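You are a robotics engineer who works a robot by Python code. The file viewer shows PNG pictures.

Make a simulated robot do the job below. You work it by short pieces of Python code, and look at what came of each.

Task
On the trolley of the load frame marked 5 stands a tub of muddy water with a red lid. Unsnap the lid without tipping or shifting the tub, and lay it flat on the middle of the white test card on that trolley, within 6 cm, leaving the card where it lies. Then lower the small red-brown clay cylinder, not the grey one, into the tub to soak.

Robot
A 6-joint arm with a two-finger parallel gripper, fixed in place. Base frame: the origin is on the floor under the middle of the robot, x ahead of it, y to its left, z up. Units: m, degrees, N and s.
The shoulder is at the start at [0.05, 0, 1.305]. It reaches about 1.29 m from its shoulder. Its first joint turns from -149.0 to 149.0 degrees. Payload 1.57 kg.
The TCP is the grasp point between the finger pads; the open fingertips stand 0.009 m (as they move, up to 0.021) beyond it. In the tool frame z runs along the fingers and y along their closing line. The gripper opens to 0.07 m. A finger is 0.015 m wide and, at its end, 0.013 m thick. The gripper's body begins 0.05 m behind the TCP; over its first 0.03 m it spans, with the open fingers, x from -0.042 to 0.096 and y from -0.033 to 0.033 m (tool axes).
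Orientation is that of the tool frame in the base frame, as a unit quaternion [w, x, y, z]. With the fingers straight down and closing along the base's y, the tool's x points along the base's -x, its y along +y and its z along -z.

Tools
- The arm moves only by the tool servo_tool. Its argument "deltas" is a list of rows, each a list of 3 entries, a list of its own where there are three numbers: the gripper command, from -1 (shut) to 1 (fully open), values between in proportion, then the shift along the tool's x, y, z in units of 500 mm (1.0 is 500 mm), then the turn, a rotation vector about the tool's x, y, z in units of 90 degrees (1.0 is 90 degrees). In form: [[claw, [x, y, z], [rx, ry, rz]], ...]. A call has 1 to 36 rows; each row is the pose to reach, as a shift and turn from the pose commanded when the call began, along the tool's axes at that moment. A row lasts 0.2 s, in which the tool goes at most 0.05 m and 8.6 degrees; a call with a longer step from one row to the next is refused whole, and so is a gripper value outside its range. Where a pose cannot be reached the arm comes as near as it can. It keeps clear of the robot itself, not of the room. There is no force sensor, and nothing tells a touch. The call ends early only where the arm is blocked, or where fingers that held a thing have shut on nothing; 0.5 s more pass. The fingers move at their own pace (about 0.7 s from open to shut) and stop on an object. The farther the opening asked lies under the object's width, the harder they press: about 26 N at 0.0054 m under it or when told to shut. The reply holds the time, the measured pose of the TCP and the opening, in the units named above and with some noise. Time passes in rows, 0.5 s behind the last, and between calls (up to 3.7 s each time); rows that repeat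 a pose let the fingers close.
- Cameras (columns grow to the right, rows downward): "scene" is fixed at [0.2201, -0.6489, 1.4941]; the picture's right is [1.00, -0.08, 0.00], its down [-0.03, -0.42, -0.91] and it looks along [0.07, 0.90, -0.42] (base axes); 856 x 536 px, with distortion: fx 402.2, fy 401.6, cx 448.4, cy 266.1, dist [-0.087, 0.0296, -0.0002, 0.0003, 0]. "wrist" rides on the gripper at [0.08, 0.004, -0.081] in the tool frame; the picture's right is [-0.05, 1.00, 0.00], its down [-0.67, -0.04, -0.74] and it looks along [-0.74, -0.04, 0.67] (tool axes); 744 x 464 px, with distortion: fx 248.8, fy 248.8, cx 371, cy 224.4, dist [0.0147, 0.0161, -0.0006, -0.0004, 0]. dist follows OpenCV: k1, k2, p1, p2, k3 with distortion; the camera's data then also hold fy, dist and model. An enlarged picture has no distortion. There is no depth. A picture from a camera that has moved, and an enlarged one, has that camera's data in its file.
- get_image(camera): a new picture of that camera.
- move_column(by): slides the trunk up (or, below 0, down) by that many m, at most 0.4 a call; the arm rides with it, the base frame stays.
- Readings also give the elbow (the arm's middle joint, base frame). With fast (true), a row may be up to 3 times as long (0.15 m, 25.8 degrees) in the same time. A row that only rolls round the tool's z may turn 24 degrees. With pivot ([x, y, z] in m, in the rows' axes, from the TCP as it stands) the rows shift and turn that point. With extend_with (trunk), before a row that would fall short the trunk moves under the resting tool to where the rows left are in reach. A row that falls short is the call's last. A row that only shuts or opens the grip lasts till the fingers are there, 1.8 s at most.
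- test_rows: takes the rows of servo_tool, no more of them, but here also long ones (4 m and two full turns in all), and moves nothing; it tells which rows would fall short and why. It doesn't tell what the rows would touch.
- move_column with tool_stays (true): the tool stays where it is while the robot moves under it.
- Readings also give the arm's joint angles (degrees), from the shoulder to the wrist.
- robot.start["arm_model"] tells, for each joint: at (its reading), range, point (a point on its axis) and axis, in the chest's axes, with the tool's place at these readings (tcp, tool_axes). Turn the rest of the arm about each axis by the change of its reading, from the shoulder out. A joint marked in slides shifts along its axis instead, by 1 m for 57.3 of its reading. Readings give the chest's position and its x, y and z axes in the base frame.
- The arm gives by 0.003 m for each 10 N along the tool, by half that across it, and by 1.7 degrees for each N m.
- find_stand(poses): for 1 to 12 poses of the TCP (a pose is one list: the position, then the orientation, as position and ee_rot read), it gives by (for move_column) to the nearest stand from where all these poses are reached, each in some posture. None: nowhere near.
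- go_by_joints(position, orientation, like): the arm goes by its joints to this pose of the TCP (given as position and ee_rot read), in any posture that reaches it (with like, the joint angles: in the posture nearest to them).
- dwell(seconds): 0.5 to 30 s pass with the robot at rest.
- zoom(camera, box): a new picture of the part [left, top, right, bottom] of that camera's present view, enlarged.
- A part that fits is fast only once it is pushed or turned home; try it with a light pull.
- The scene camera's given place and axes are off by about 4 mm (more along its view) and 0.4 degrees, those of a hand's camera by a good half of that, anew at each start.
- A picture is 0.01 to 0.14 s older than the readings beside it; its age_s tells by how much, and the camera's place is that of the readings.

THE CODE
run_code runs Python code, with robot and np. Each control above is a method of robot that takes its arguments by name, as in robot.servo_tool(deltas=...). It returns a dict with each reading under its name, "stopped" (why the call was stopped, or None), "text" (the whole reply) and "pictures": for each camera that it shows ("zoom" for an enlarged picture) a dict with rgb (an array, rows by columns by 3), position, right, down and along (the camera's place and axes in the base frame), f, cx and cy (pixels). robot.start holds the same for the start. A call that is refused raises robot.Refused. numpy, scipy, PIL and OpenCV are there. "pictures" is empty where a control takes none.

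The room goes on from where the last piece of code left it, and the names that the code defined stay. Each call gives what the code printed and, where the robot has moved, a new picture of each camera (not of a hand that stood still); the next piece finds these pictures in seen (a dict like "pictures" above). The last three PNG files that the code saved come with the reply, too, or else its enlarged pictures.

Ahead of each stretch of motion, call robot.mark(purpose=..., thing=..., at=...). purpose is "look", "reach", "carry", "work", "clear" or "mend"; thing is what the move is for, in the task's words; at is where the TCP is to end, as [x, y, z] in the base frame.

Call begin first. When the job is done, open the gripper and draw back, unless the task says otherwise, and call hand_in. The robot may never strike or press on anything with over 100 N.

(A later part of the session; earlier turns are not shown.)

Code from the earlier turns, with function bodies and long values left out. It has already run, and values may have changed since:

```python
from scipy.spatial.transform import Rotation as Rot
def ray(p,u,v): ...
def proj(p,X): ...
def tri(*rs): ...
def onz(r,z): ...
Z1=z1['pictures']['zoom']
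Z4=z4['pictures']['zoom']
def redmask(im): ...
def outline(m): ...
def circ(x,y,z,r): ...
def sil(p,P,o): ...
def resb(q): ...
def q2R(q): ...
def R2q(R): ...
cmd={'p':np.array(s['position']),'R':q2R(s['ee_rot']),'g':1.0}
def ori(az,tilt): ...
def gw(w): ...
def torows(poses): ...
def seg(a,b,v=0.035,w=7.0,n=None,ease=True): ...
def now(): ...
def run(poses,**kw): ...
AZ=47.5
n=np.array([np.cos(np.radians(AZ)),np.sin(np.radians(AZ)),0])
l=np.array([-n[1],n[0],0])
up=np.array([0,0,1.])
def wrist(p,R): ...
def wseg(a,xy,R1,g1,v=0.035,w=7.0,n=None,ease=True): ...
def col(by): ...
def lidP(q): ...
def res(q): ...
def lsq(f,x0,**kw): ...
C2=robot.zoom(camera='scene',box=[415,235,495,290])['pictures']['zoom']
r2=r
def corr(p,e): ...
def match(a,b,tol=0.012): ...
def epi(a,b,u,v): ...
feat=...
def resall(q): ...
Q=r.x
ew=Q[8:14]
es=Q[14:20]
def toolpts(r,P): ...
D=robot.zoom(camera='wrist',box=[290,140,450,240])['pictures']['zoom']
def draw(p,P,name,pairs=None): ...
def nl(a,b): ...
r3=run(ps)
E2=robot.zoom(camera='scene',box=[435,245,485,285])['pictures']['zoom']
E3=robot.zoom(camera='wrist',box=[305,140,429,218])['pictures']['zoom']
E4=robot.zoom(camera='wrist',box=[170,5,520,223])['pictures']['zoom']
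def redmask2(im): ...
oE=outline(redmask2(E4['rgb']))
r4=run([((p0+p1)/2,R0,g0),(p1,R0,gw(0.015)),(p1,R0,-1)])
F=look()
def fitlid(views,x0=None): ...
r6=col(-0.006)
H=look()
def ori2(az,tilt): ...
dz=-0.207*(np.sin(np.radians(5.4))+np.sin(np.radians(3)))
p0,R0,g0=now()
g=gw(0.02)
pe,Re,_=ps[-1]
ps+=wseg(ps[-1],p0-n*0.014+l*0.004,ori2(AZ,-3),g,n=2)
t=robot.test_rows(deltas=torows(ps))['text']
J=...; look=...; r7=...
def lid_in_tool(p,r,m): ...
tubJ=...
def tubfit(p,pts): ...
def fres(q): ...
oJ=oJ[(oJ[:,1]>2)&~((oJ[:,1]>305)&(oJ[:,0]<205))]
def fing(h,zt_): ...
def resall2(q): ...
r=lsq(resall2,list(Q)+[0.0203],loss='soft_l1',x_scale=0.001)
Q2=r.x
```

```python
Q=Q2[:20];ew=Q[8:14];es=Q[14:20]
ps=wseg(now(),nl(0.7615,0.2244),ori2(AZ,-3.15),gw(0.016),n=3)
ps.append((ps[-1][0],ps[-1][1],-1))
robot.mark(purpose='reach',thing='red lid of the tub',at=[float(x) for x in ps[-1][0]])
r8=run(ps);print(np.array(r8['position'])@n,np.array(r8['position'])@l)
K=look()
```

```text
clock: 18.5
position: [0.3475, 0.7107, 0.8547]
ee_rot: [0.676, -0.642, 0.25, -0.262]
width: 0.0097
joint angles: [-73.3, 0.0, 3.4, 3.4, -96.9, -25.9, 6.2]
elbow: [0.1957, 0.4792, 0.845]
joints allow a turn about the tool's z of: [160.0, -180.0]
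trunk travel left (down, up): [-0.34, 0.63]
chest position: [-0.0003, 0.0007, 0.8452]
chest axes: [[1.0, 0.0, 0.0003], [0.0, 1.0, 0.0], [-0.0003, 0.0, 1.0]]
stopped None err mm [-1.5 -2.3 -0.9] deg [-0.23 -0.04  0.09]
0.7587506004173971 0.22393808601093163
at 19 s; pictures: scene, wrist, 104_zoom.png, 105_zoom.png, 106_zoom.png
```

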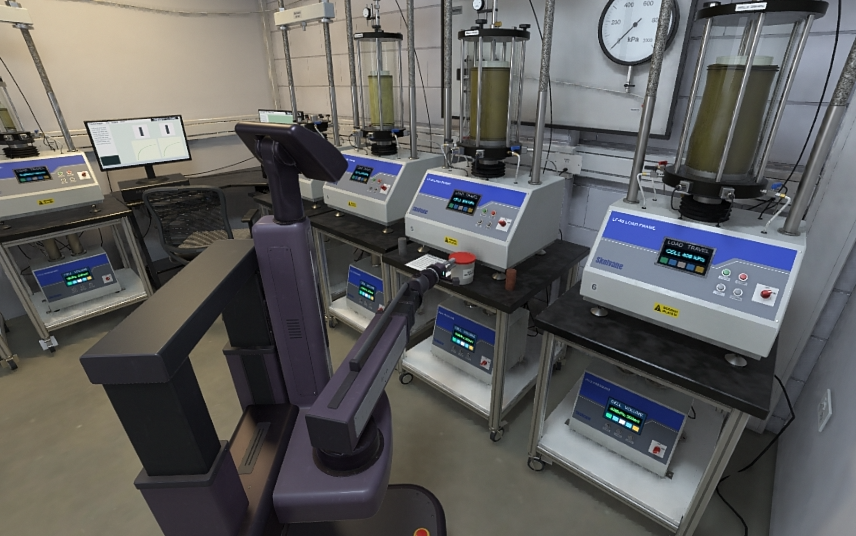

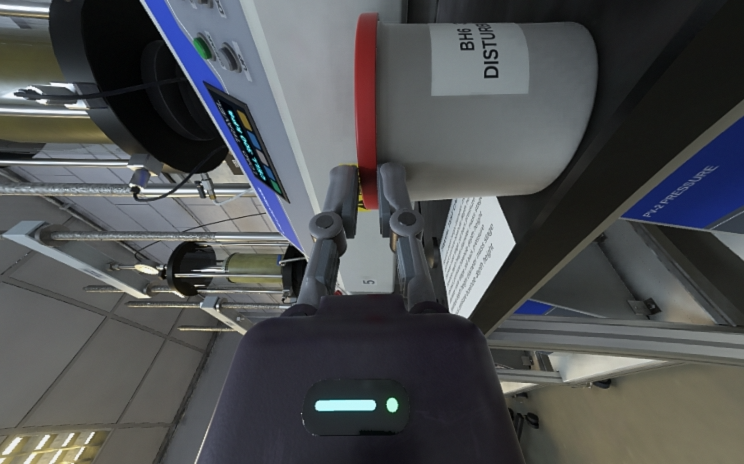

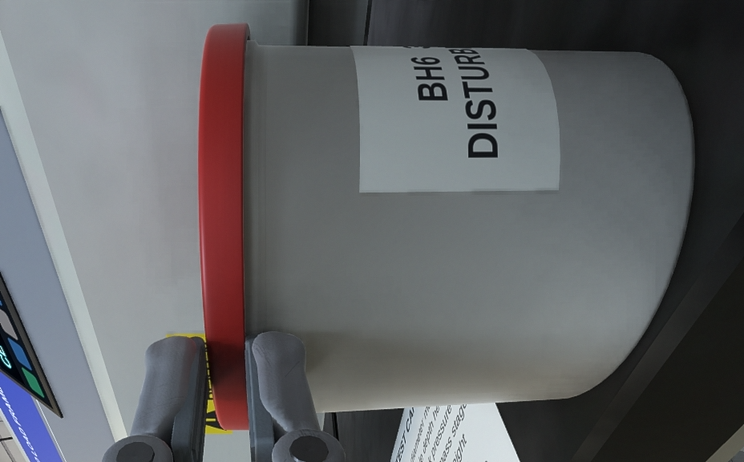

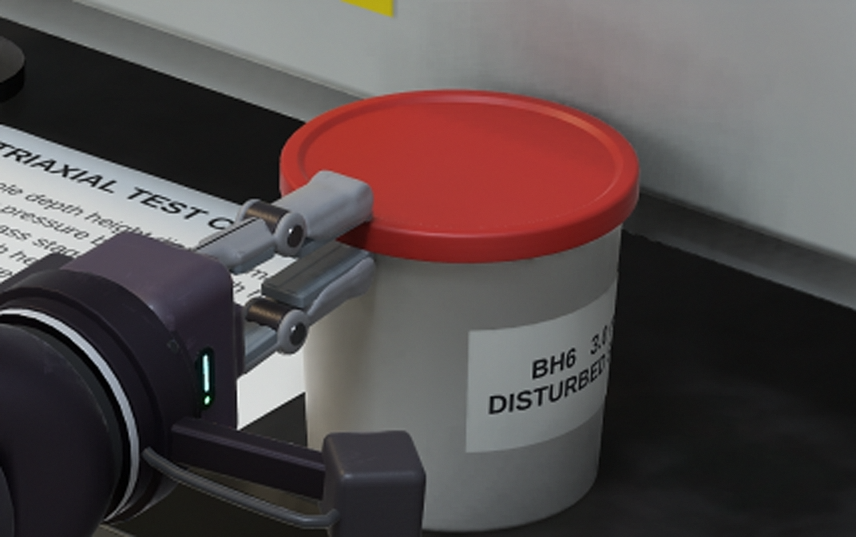

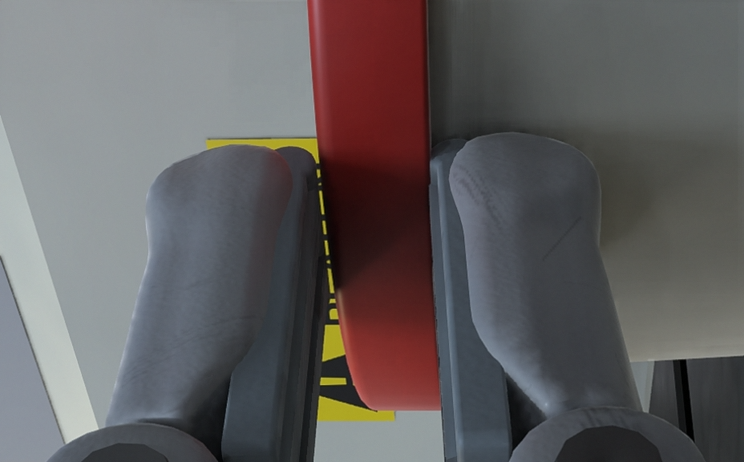

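```python
ps=wseg(now(),cmd['p'],ori2(AZ,-4.7),-1,n=3)
robot.mark(purpose='work',thing='red lid of the tub',at=[float(x) for x in ps[-1][0]])
r9=run(ps)
K2=look()
for V in (K,K2):
    print(fitlid([(corr(V[1],es),lambda o:(o[:,0]>400)|(o[:,1]<140))]), fitlid([(corr(V[0],ew),lambda o:(o[:,1]<320)|(o[:,1]>426))]))
```

```text
clock: 19.4
position: [0.3492, 0.7139, 0.8576]
ee_rot: [0.682, -0.636, 0.247, -0.263]
width: 0.0097
joint angles: [-73.2, 0.0, 3.5, 3.5, -99.1, -25.8, 8.4]
elbow: [0.1925, 0.4788, 0.8456]
joints allow a turn about the tool's z of: [160.0, -180.0]
trunk travel left (down, up): [-0.34, 0.63]
chest position: [-0.001, -0.0007, 0.8454]
chest axes: [[1.0, 0.0, -0.0002], [0.0, 1.0, -0.0008], [0.0002, 0.0008, 1.0]]
stopped None err mm [ 0.2  0.9 -3. ] deg [-0.76 -0.19  0.15]
(array([-4.3, -3.1,  2.4]), array([-0.49,  0.01]), np.float64(0.51)) (array([-8.9, -0.8,  1.2]), array([-2.13,  2.21]), np.float64(0.85))
(array([-1.2, -2.5,  2.9]), array([0.99, 0.02]), np.float64(0.56)) (array([-6.3, -2.1,  4.6]), array([-2.22,  3.79]), np.float64(1.41))
at 19 s; pictures: scene, wrist, 109_zoom.png, 110_zoom.png, 111_zoom.png
```

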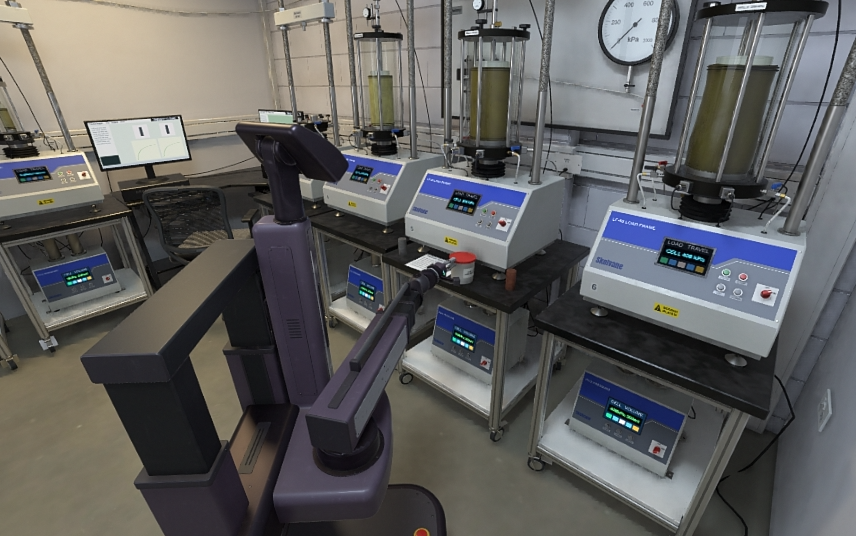

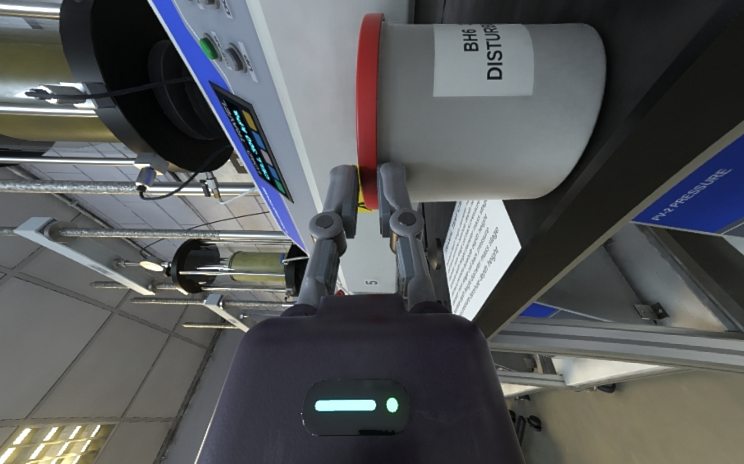

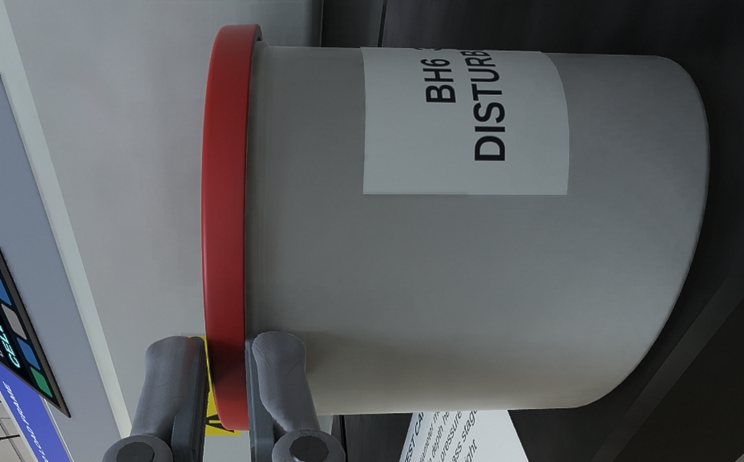

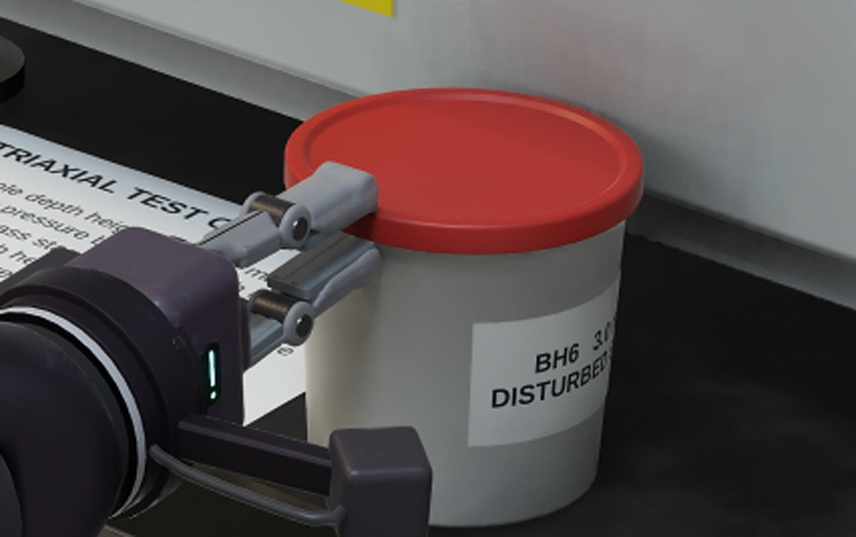

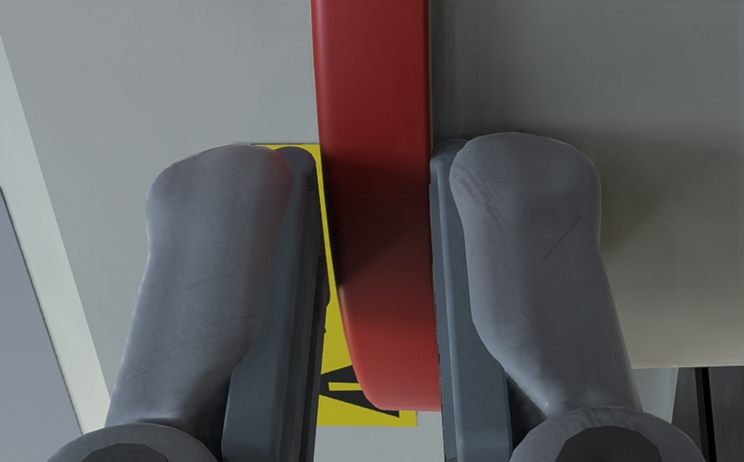

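```python
ps=wseg(now(),cmd['p'],ori2(AZ,-6.1),-1,n=2)
robot.mark(purpose='work',thing='red lid of the tub',at=[float(x) for x in ps[-1][0]])
r10=run(ps)
K3=look()
for V in (K,K2,K3):
    print(fitlid([(corr(V[1],es),lambda o:(o[:,0]>400)|(o[:,1]<140))]))
```

```text
clock: 20.2
position: [0.3488, 0.7133, 0.8619]
ee_rot: [0.689, -0.628, 0.245, -0.265]
width: 0.0097
joint angles: [-73.2, 0.0, 3.5, 3.5, -102.0, -26.0, 11.1]
elbow: [0.1941, 0.4811, 0.8447]
joints allow a turn about the tool's z of: [160.0, -180.0]
trunk travel left (down, up): [-0.34, 0.63]
chest position: [-0.0011, -0.0008, 0.8456]
chest axes: [[1.0, 0.0, -0.0002], [0.0, 1.0, -0.0006], [0.0002, 0.0006, 1.0]]
stopped None err mm [-0.2  0.3 -3.3] deg [-0.9  -0.15  0.29]
(array([-4.3, -3.1,  2.4]), array([-0.49,  0.01]), np.float64(0.51))
(array([-1.2, -2.5,  2.9]), array([0.99, 0.02]), np.float64(0.56))
(array([ 1. , -1.1,  3.9]), array([4.13, 0.35]), np.float64(0.53))
at 20 s; pictures: scene, wrist, 114_zoom.png, 115_zoom.png, 116_zoom.png
```

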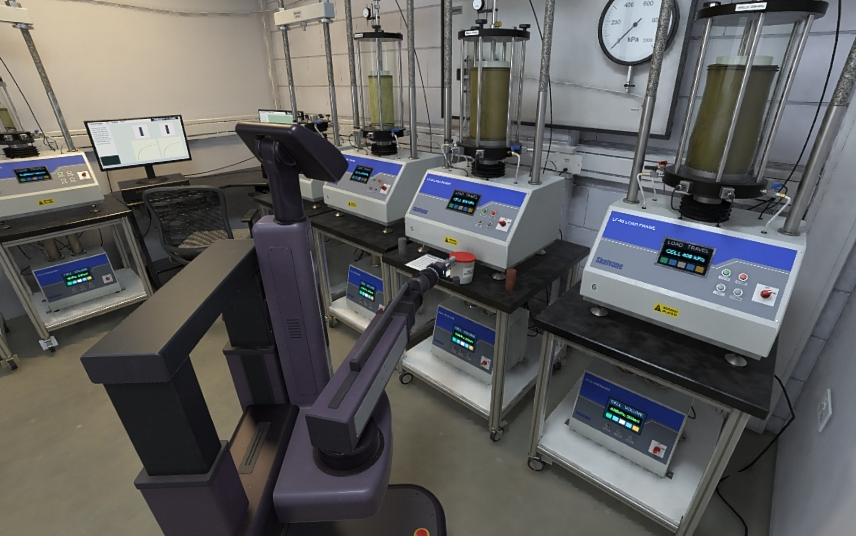

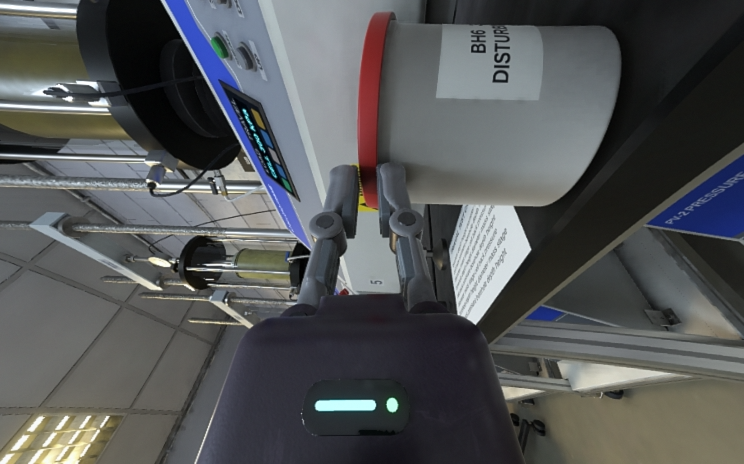

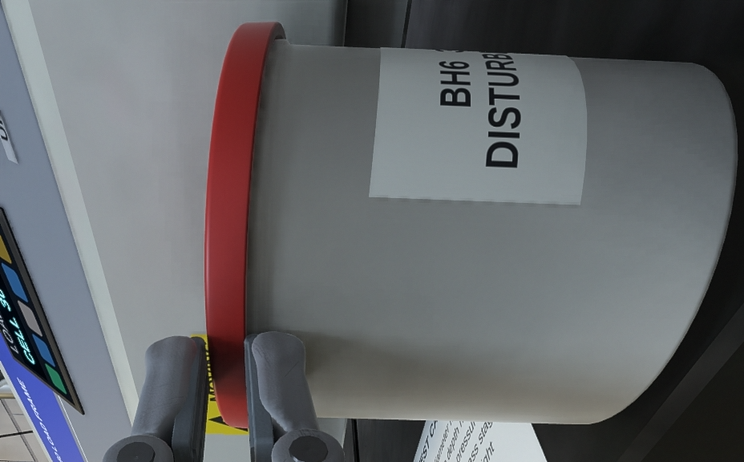

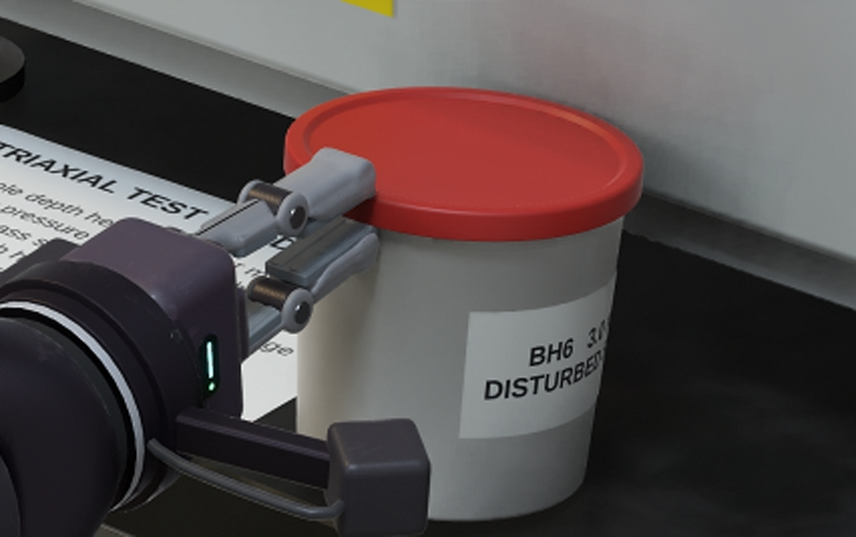

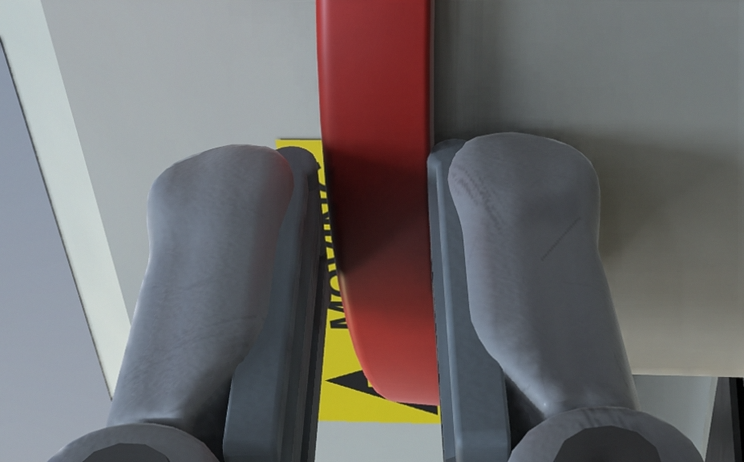

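```python
p0,R0,g0=now()
robot.mark(purpose='work',thing='red lid of the tub',at=[float(x) for x in p0])
r11=run([(p0,R0,gw(0.008))])
K4=look()
print(fitlid([(corr(K4[1],es),lambda o:(o[:,0]>400)|(o[:,1]<140))]))
```

```text
clock: 20.8
position: [0.348, 0.7114, 0.8649]
ee_rot: [0.693, -0.624, 0.241, -0.269]
width: 0.0097
joint angles: [-73.2, 0.0, 3.4, 3.4, -103.7, -26.2, 12.4]
elbow: [0.1948, 0.4798, 0.8454]
joints allow a turn about the tool's z of: [160.0, -180.0]
trunk travel left (down, up): [-0.34, 0.63]
chest position: [-0.0009, 0.0001, 0.8451]
chest axes: [[1.0, 0.0, 0.0002], [0.0, 1.0, 0.0], [-0.0002, 0.0, 1.0]]
stopped None err mm [-1.  -1.6 -0.3] deg [-0.06 -0.17 -0.08]
(array([2.8, 0.3, 7. ]), array([3.11, 0.23]), np.float64(6.99))
at 21 s; pictures: scene, wrist, 119_zoom.png, 120_zoom.png, 121_zoom.png
```

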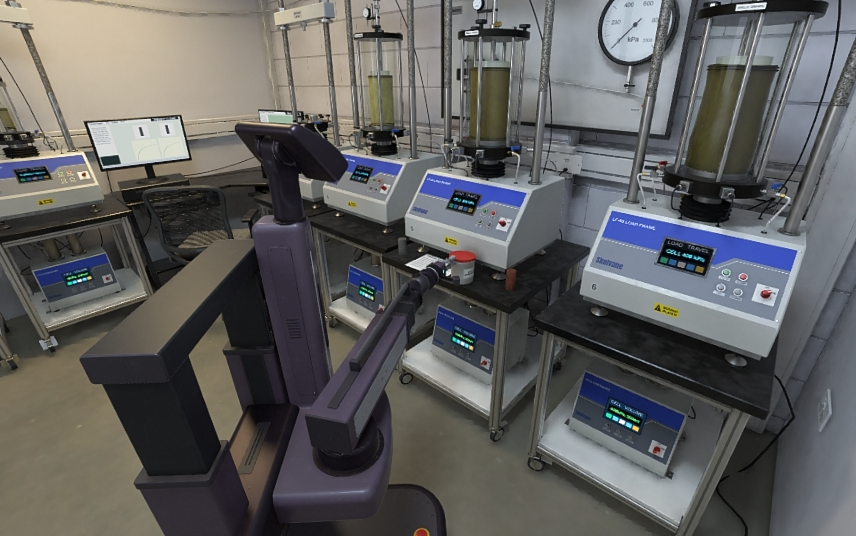

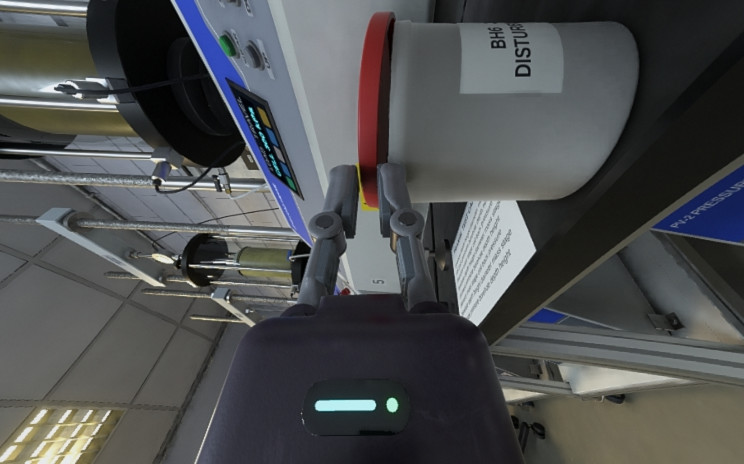

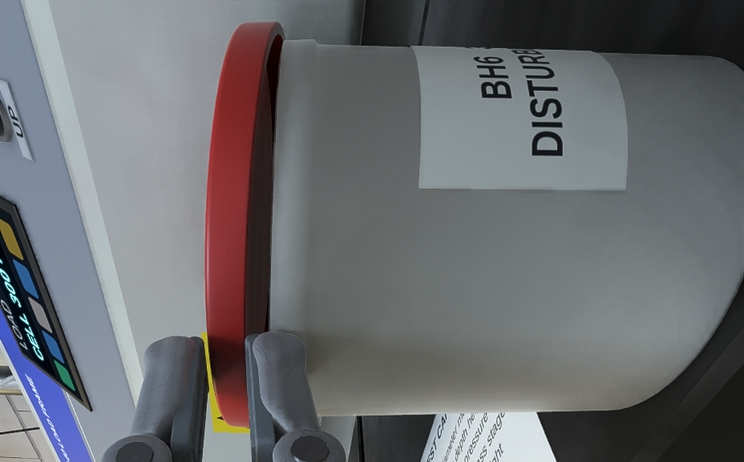

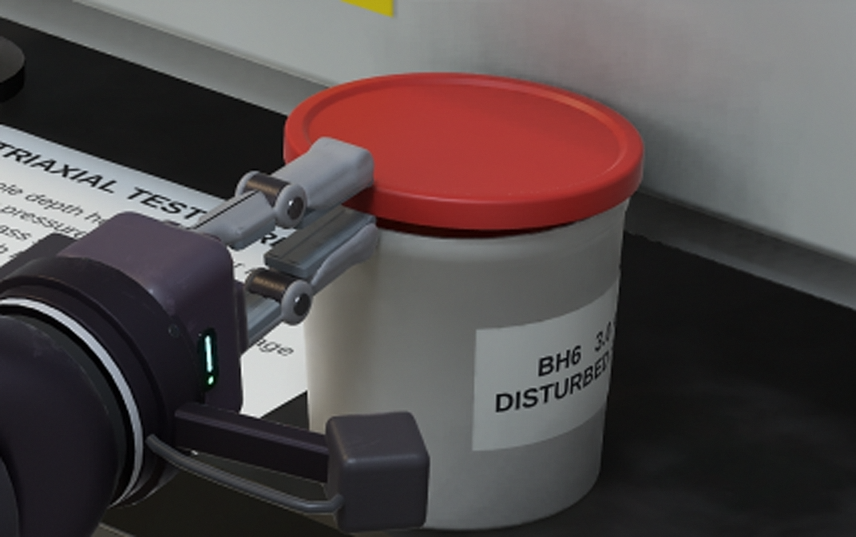

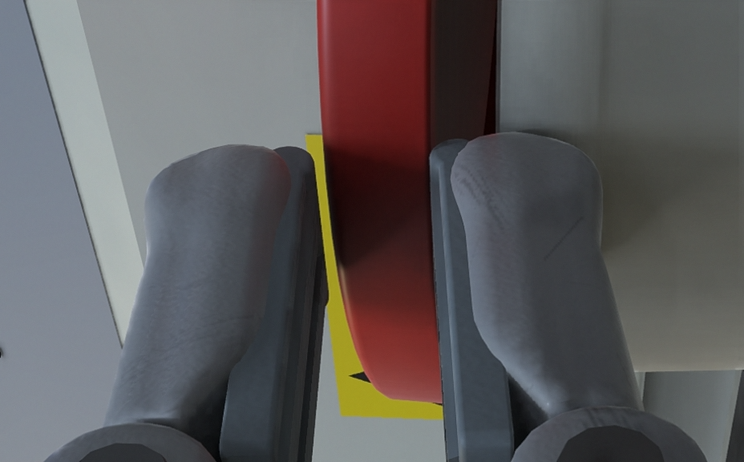

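```python
p0,R0,g0=now()
ps=wseg(now(),p0-n*0.001,ori2(AZ,-7.4),g0,n=1)
ps+=wseg(ps[-1],p0-n*0.004,ori2(AZ,-10.2),g0,n=2)
robot.mark(purpose='carry',thing='red lid',at=[float(x) for x in ps[-1][0]])
r12=run(ps)
K5=look()
print(fitlid([(corr(K5[1],es),lambda o:((o[:,0]>400)&(o[:,1]<175))|(o[:,1]<80))]))
```

```text
clock: 21.8
position: [0.346, 0.7084, 0.8764]
ee_rot: [0.716, -0.598, 0.233, -0.275]
width: 0.0097
joint angles: [-73.3, 0.0, 3.4, 3.4, -112.3, -27.5, 20.3]
elbow: [0.196, 0.476, 0.8467]
joints allow a turn about the tool's z of: [150.0, -190.0]
trunk travel left (down, up): [-0.34, 0.63]
chest position: [-0.0008, 0.0002, 0.8451]
chest axes: [[1.0, 0.0, 0.0002], [0.0, 1.0, -0.0001], [-0.0002, 0.0001, 1.0]]
stopped None err mm [-0.3 -1.7 -1.9] deg [-0.04 -0.2   0.31]
(array([-3.1, -1.6, 25.6]), array([-1.1 ,  0.51]), np.float64(0.64))
at 22 s; pictures: scene, wrist, 124_zoom.png, 125_zoom.png, 126_zoom.png
```

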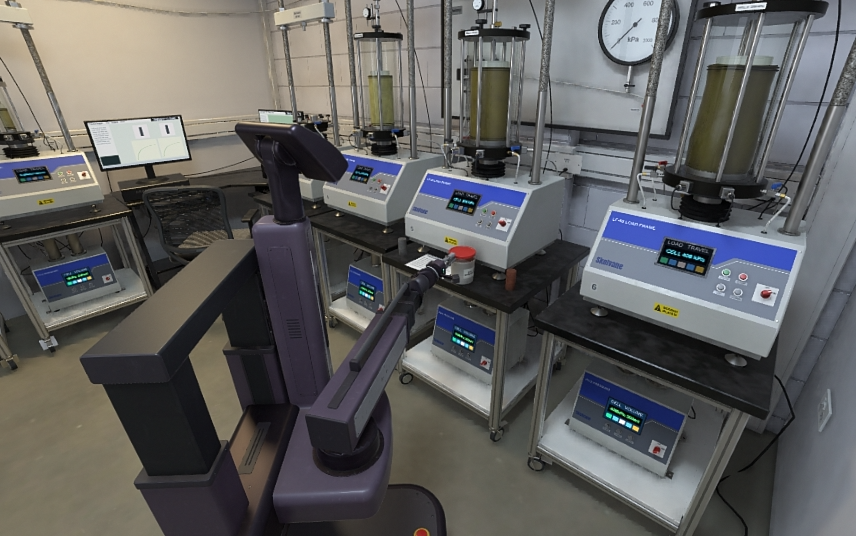

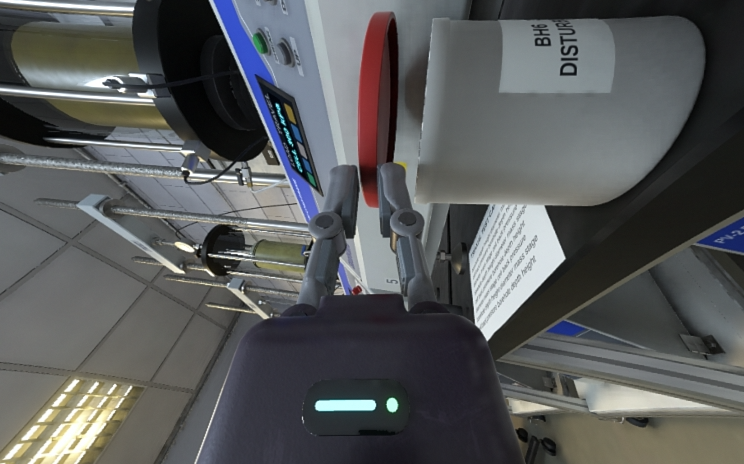

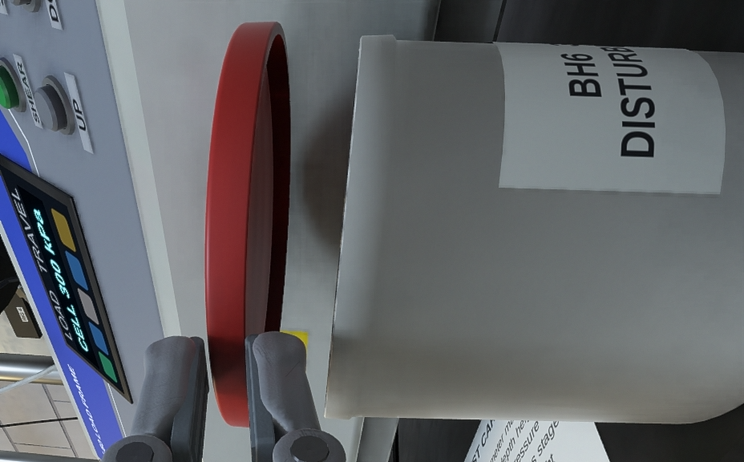

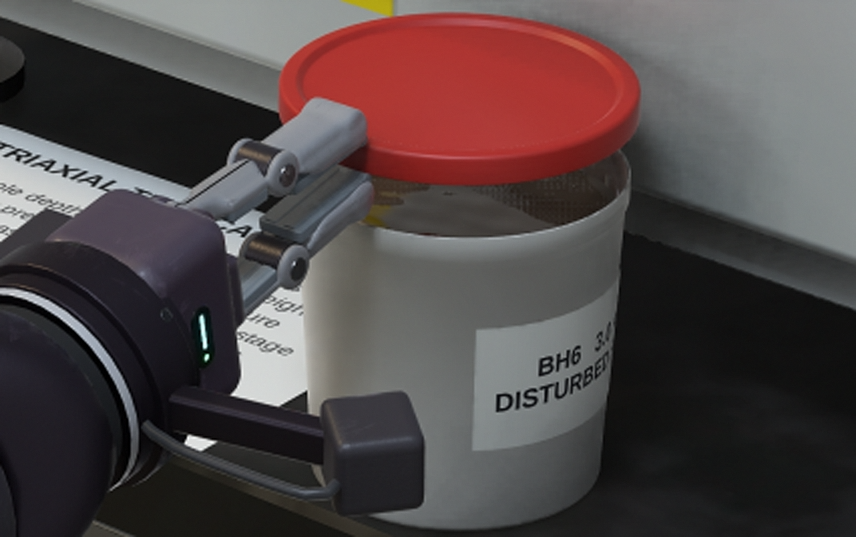

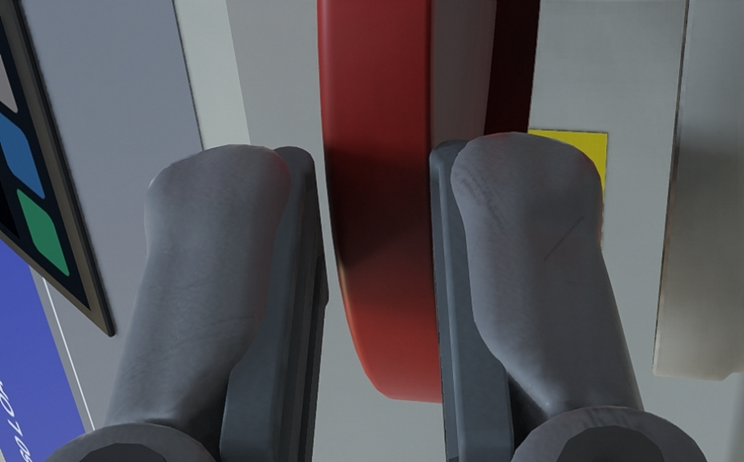

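```python
ZT=Q[5]
cs=np.array([tri(ray(corr(Z1,es),*u),ray(corr(p,ew),*v))[0] for u,p,v in feat]);print(cs@n,cs@l,cs[:,2])
fr=onz(ray(corr(Z4,ew),170,417),ZT);CARD=(cs[:3].sum(0)+fr)/4;print('card',CARD,CARD@n,CARD@l)
p0,R0,g0=now()
ps=wseg(now(),nl(p0@n,CARD@l),ori2(AZ,-9.8),g0,v=0.025)
t=robot.test_rows(deltas=torows(ps))['text'];print(t,len(ps))
if 'every row' in t:
    robot.mark(purpose='carry',thing='red lid',at=[float(x) for x in ps[-1][0]-up*0.095])
    r13=run(ps)
    N0=robot.get_image(camera='wrist')['pictures']['wrist']
    if r13['width']>0.009:
        r14=col(-0.095)
    N1=robot.zoom(camera='wrist',box=[260,0,620,300])['pictures']['zoom']
    N2=robot.zoom(camera='scene',box=[395,240,485,296])['pictures']['zoom']
```

```text
[0.79156174 0.79439454 0.94116956 0.89467819 0.89249299] [0.2913934  0.50268479 0.50117987 0.36320891 0.29465694] [0.7595984  0.75949014 0.76109863 0.89650691 0.86757915]
card [0.29308888 0.90676494 0.76014077] 0.8665452127144928 0.39651372746937813
every row is in reach 8
clock: 23.9
position: [0.2184, 0.8261, 0.8768]
ee_rot: [0.715, -0.598, 0.233, -0.275]
width: 0.0097
joint angles: [-86.3, 0.0, 6.1, 6.1, -106.1, -39.8, 12.8]
elbow: [0.0883, 0.5921, 0.844]
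joints allow a turn about the tool's z of: [160.0, -180.0]
trunk travel left (down, up): [-0.34, 0.63]
chest position: [-0.0006, 0.0004, 0.845]
chest axes: [[1.0, 0.0, 0.0002], [0.0, 1.0, 0.0], [-0.0002, 0.0, 1.0]]
stopped None err mm [-1.  -0.3 -0.3] deg [ 0.29 -0.17  0.28]
clock: 25.5
position: [0.2172, 0.8259, 0.7828]
ee_rot: [0.713, -0.601, 0.233, -0.276]
width: 0.0097
joint angles: [-86.3, 0.0, 6.1, 6.1, -105.3, -39.8, 11.9]
elbow: [0.0852, 0.5901, 0.7519]
trunk travel left (down, up): [-0.245, 0.725]
chest position: [-0.0007, 0.0006, 0.7504]
chest axes: [[1.0, 0.0, 0.0002], [0.0, 1.0, -0.0001], [-0.0002, 0.0001, 1.0]]
stopped None err mm [-2.2 -0.5  0.7]
at 26 s; pictures: scene, wrist, 132_zoom.png, 133_zoom.png
```

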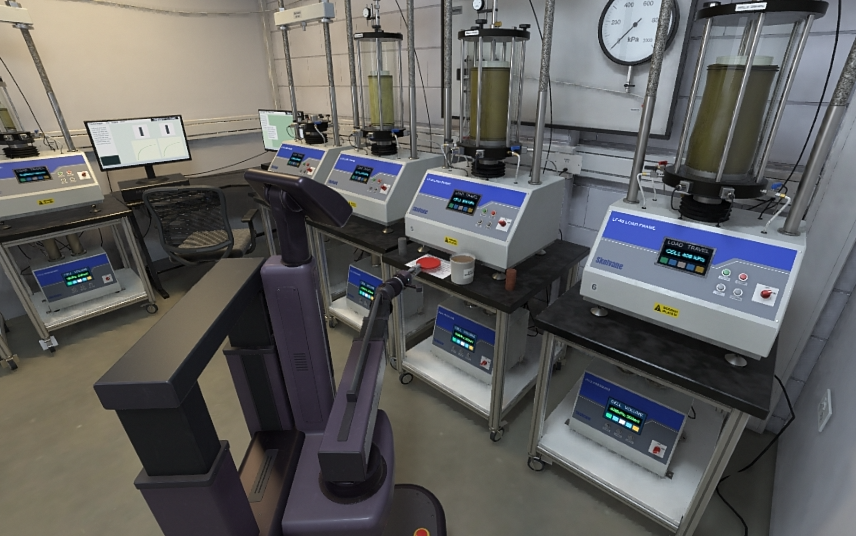

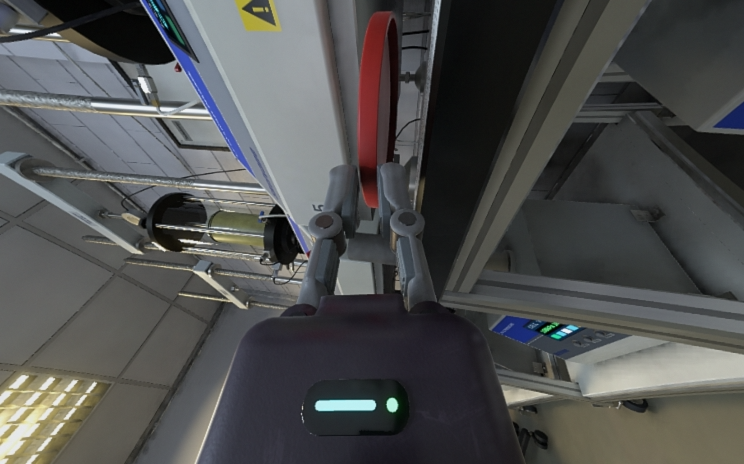

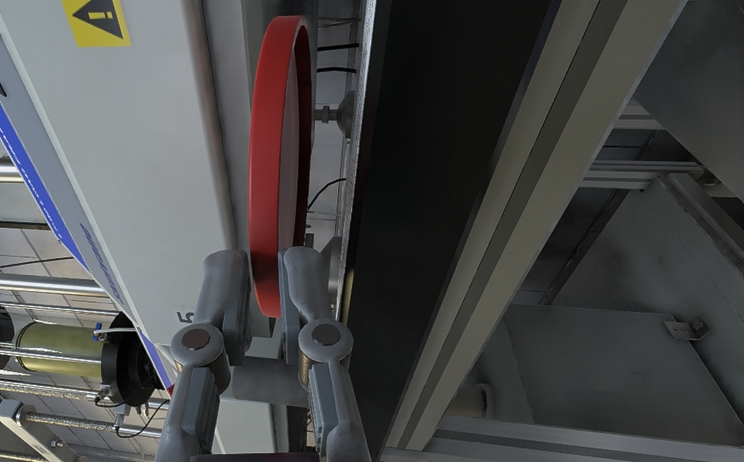

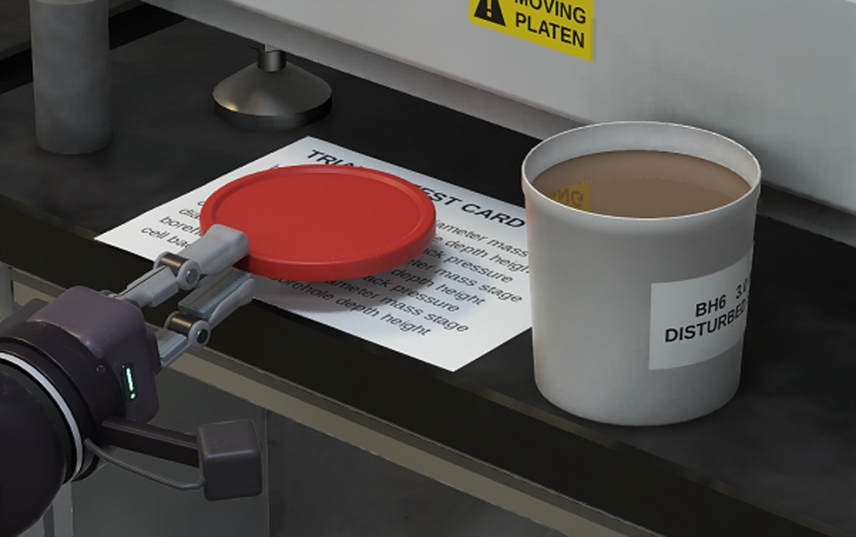

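```python
def bright(p,g=0.5): 
    q=dict(p);q['rgb']=(255*(p['rgb']/255.)**g).astype(np.uint8);return q
N3=robot.zoom(camera='scene',box=[405,258,465,296])['pictures']['zoom']
def edgeP(n0,zs): return np.array([nl(n0+(b-0.3965)*0.0134,b)+up*z for b in np.arange(0.2,0.6,0.02) for z in zs])
draw(bright(corr(N3,es)),edgeP(0.787,[ZT,ZT-0.03]),'a.png')
draw(bright(corr(N1,ew)),edgeP(0.787,[ZT,ZT-0.03]),'b.png')
draw(bright(corr(N0,ew)),edgeP(0.787,[ZT,ZT-0.03]),'c.png')
print(np.array(r14['position'])@n,np.array(r13['position'])@n,cmd['p']@n)
```

```text
Traceback (most recent call last):
  File "code28", line 8, in <module>
    draw(bright(corr(N0,ew)),edgeP(0.787,[ZT,ZT-0.03]),'c.png')
    ~~~~^^^^^^^^^^^^^^^^^^^^^^^^^^^^^^^^^^^^^^^^^^^^^^^^^^^^^^^
  File "code9", line 47, in draw
    for u,v in proj(p,P): cv2.circle(im,(int(round(u)),int(round(v))),2,(0,255,0),-1)
                          ~~~~~~~~~~^^^^^^^^^^^^^^^^^^^^^^^^^^^^^^^^^^^^^^^^^^^^^^^^^
cv2.error: OpenCV(4.12.0) :-1: error: (-5:Bad argument) in function 'circle'
> Overload resolution failed:
>  - Can't parse 'center'. Sequence item with index 0 has a wrong type
>  - Can't parse 'center'. Sequence item with index 0 has a wrong type
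at 26 s; pictures: a.png, b.png
```

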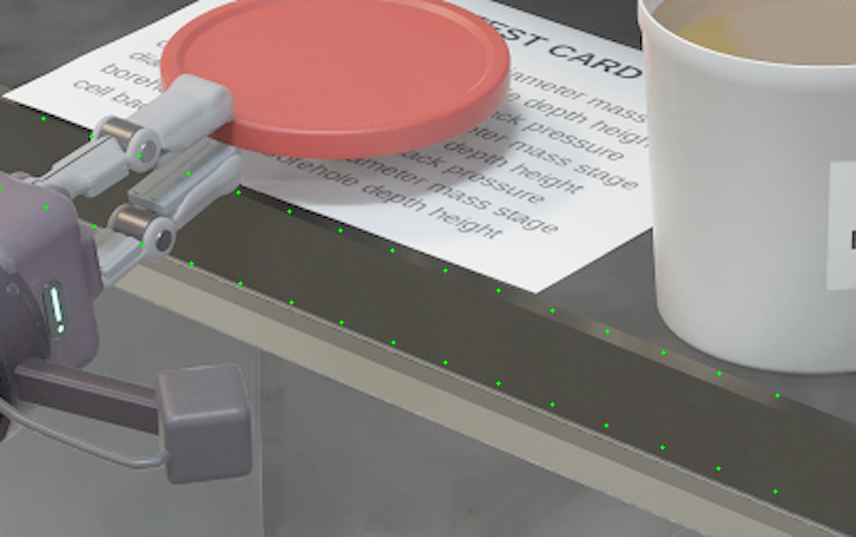

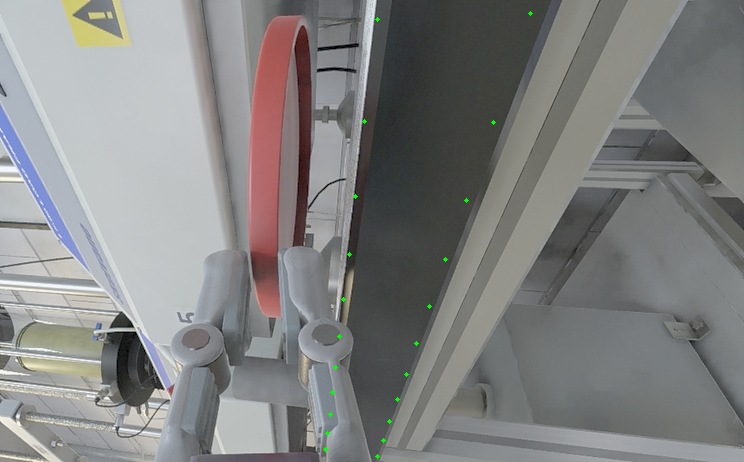

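```python
robot.mark(purpose='carry',thing='red lid',at=[float(x) for x in cmd['p']-up*0.0205])
r15=col(-0.0205)
O1=robot.zoom(camera='wrist',box=[260,0,620,224])['pictures']['zoom']
O2=robot.zoom(camera='scene',box=[400,250,460,288])['pictures']['zoom']
```

```text
clock: 26.3
position: [0.2183, 0.825, 0.7602]
ee_rot: [0.713, -0.6, 0.232, -0.277]
width: 0.0093
joint angles: [-86.3, 0.0, 6.1, 6.1, -105.6, -39.8, 12.1]
elbow: [0.0858, 0.5909, 0.7289]
trunk travel left (down, up): [-0.225, 0.745]
chest position: [-0.0006, 0.0001, 0.7289]
chest axes: [[1.0, 0.0, 0.0002], [0.0, 1.0, 0.0], [-0.0002, 0.0, 1.0]]
stopped None err mm [-1.1 -1.4 -1.4]
at 26 s; pictures: scene, wrist, 137_zoom.png, 138_zoom.png
```

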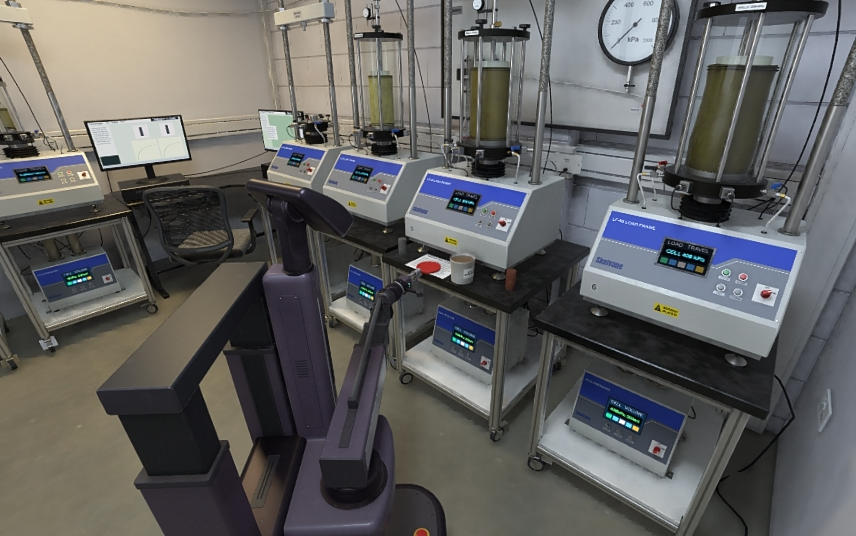

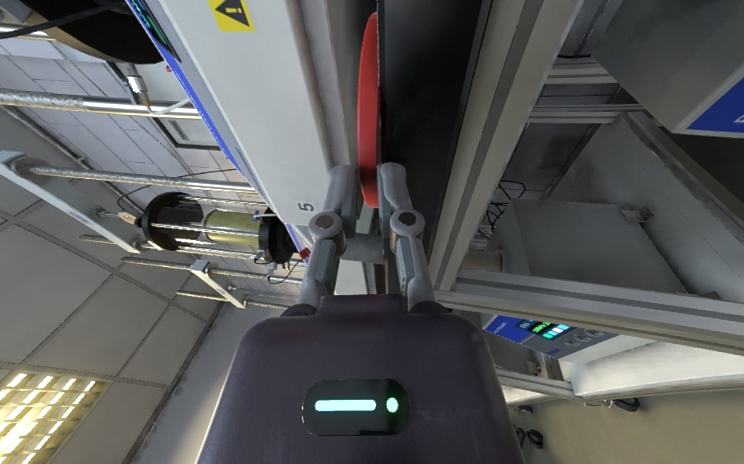

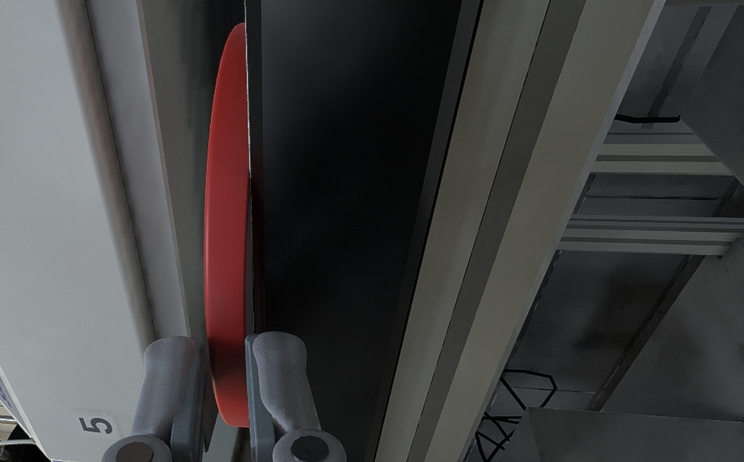

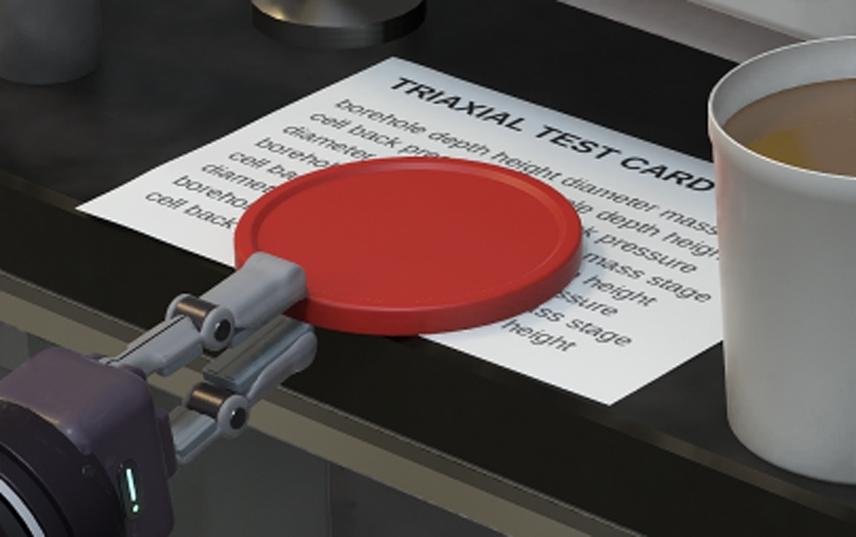

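```python
p0,R0,g0=now();g=gw(0.016)
ps=[(p0,R0,g),(p0-n*0.011,R0,g)]
ps+=wseg(ps[-1],p0-n*0.011,ori2(AZ,-15.5),g,n=2)
robot.mark(purpose='reach',thing='red lid',at=[float(x) for x in ps[-1][0]])
r16=run(ps)
O3=robot.zoom(camera='wrist',box=[320,120,480,220])['pictures']['zoom']
O4=robot.zoom(camera='scene',box=[400,250,460,288])['pictures']['zoom']
```

```text
clock: 27.7
position: [0.2106, 0.8182, 0.7805]
ee_rot: [0.743, -0.563, 0.22, -0.286]
width: 0.016
joint angles: [-86.7, 0.0, 5.9, 5.9, -113.8, -41.6, 18.5]
elbow: [0.0823, 0.5866, 0.7302]
joints allow a turn about the tool's z of: [150.0, -190.0]
trunk travel left (down, up): [-0.225, 0.745]
chest position: [-0.0005, 0.0002, 0.7294]
chest axes: [[1.0, 0.0, 0.0002], [0.0, 1.0, -0.0001], [-0.0002, 0.0001, 1.0]]
stopped None err mm [-1.4 -0.1  0.9] deg [ 0.09 -0.1   0.32]
at 28 s; pictures: scene, wrist, 141_zoom.png, 142_zoom.png
```

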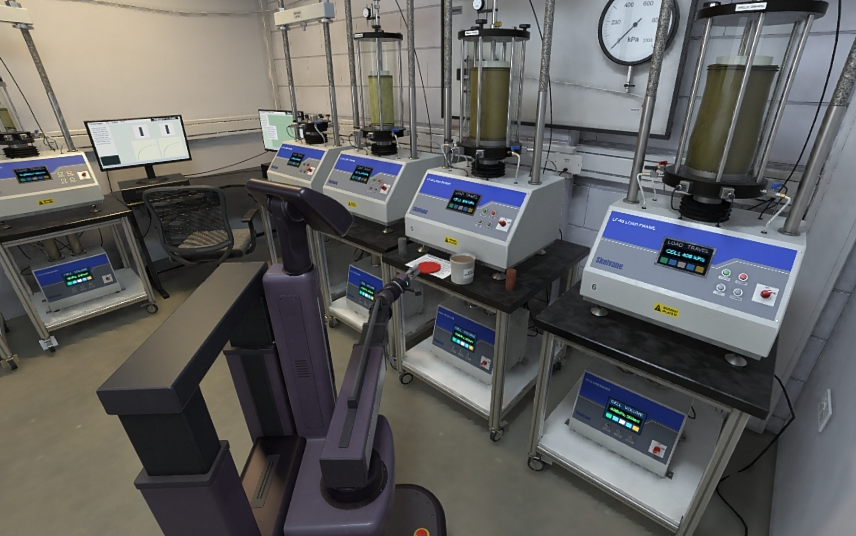

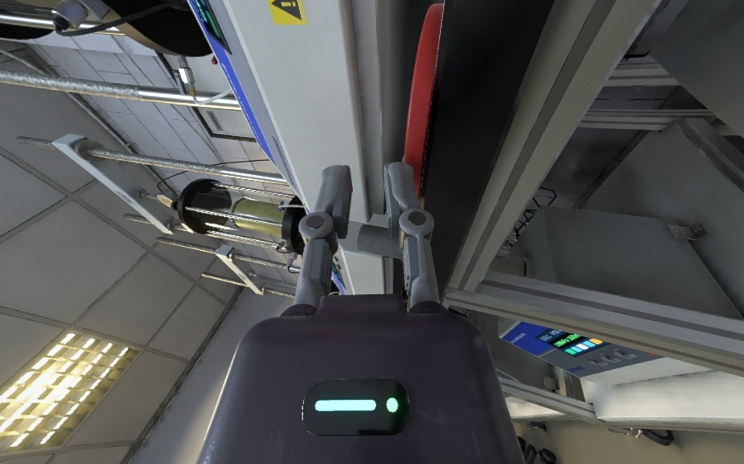

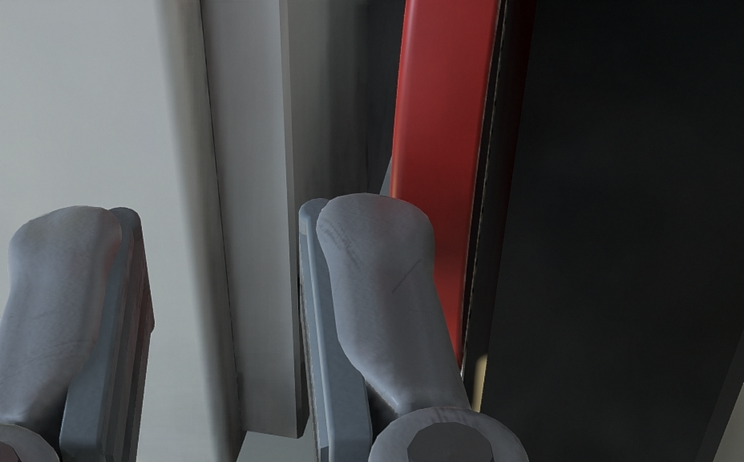

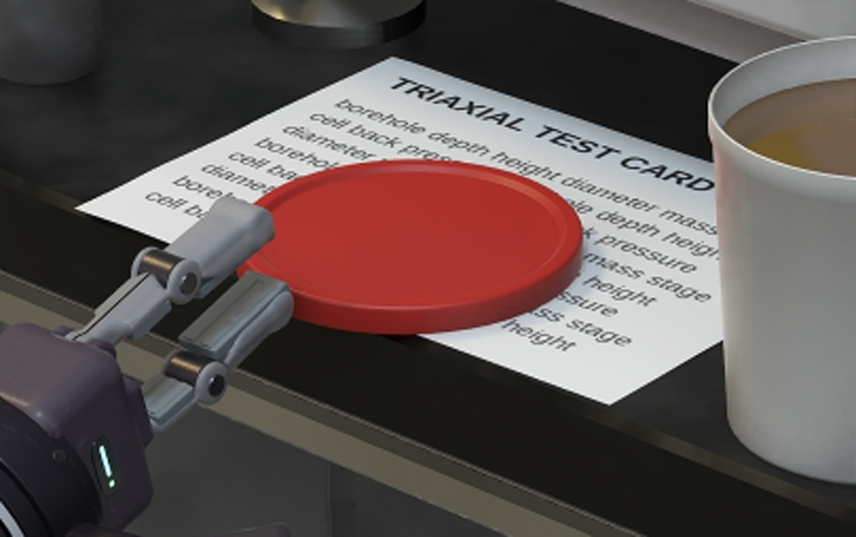

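```python
p0,R0,g0=now()
ps=wseg(now(),p0+n*0.027,ori2(AZ,-15.4),g0,n=4)
robot.mark(purpose='carry',thing='red lid',at=[float(x) for x in ps[-1][0]])
r17=run(ps)
O5=robot.zoom(camera='wrist',box=[320,120,480,220])['pictures']['zoom']
O6=robot.zoom(camera='scene',box=[400,250,460,288])['pictures']['zoom']
O7=robot.zoom(camera='scene',box=[440,235,535,295])['pictures']['zoom']
```

```text
clock: 28.9
position: [0.2299, 0.8379, 0.7796]
ee_rot: [0.743, -0.563, 0.218, -0.287]
width: 0.016
joint angles: [-85.3, 0.0, 6.5, 6.5, -114.7, -40.3, 19.4]
elbow: [0.096, 0.6052, 0.7284]
joints allow a turn about the tool's z of: [150.0, -190.0]
trunk travel left (down, up): [-0.225, 0.745]
chest position: [-0.0006, 0.0002, 0.7294]
chest axes: [[1.0, 0.0, 0.0002], [0.0, 1.0, -0.0001], [-0.0002, 0.0001, 1.0]]
stopped None err mm [-0.3 -0.3  0.3] deg [ 0.28 -0.21  0.1 ]
at 29 s; pictures: scene, wrist, 145_zoom.png, 146_zoom.png, 147_zoom.png
```

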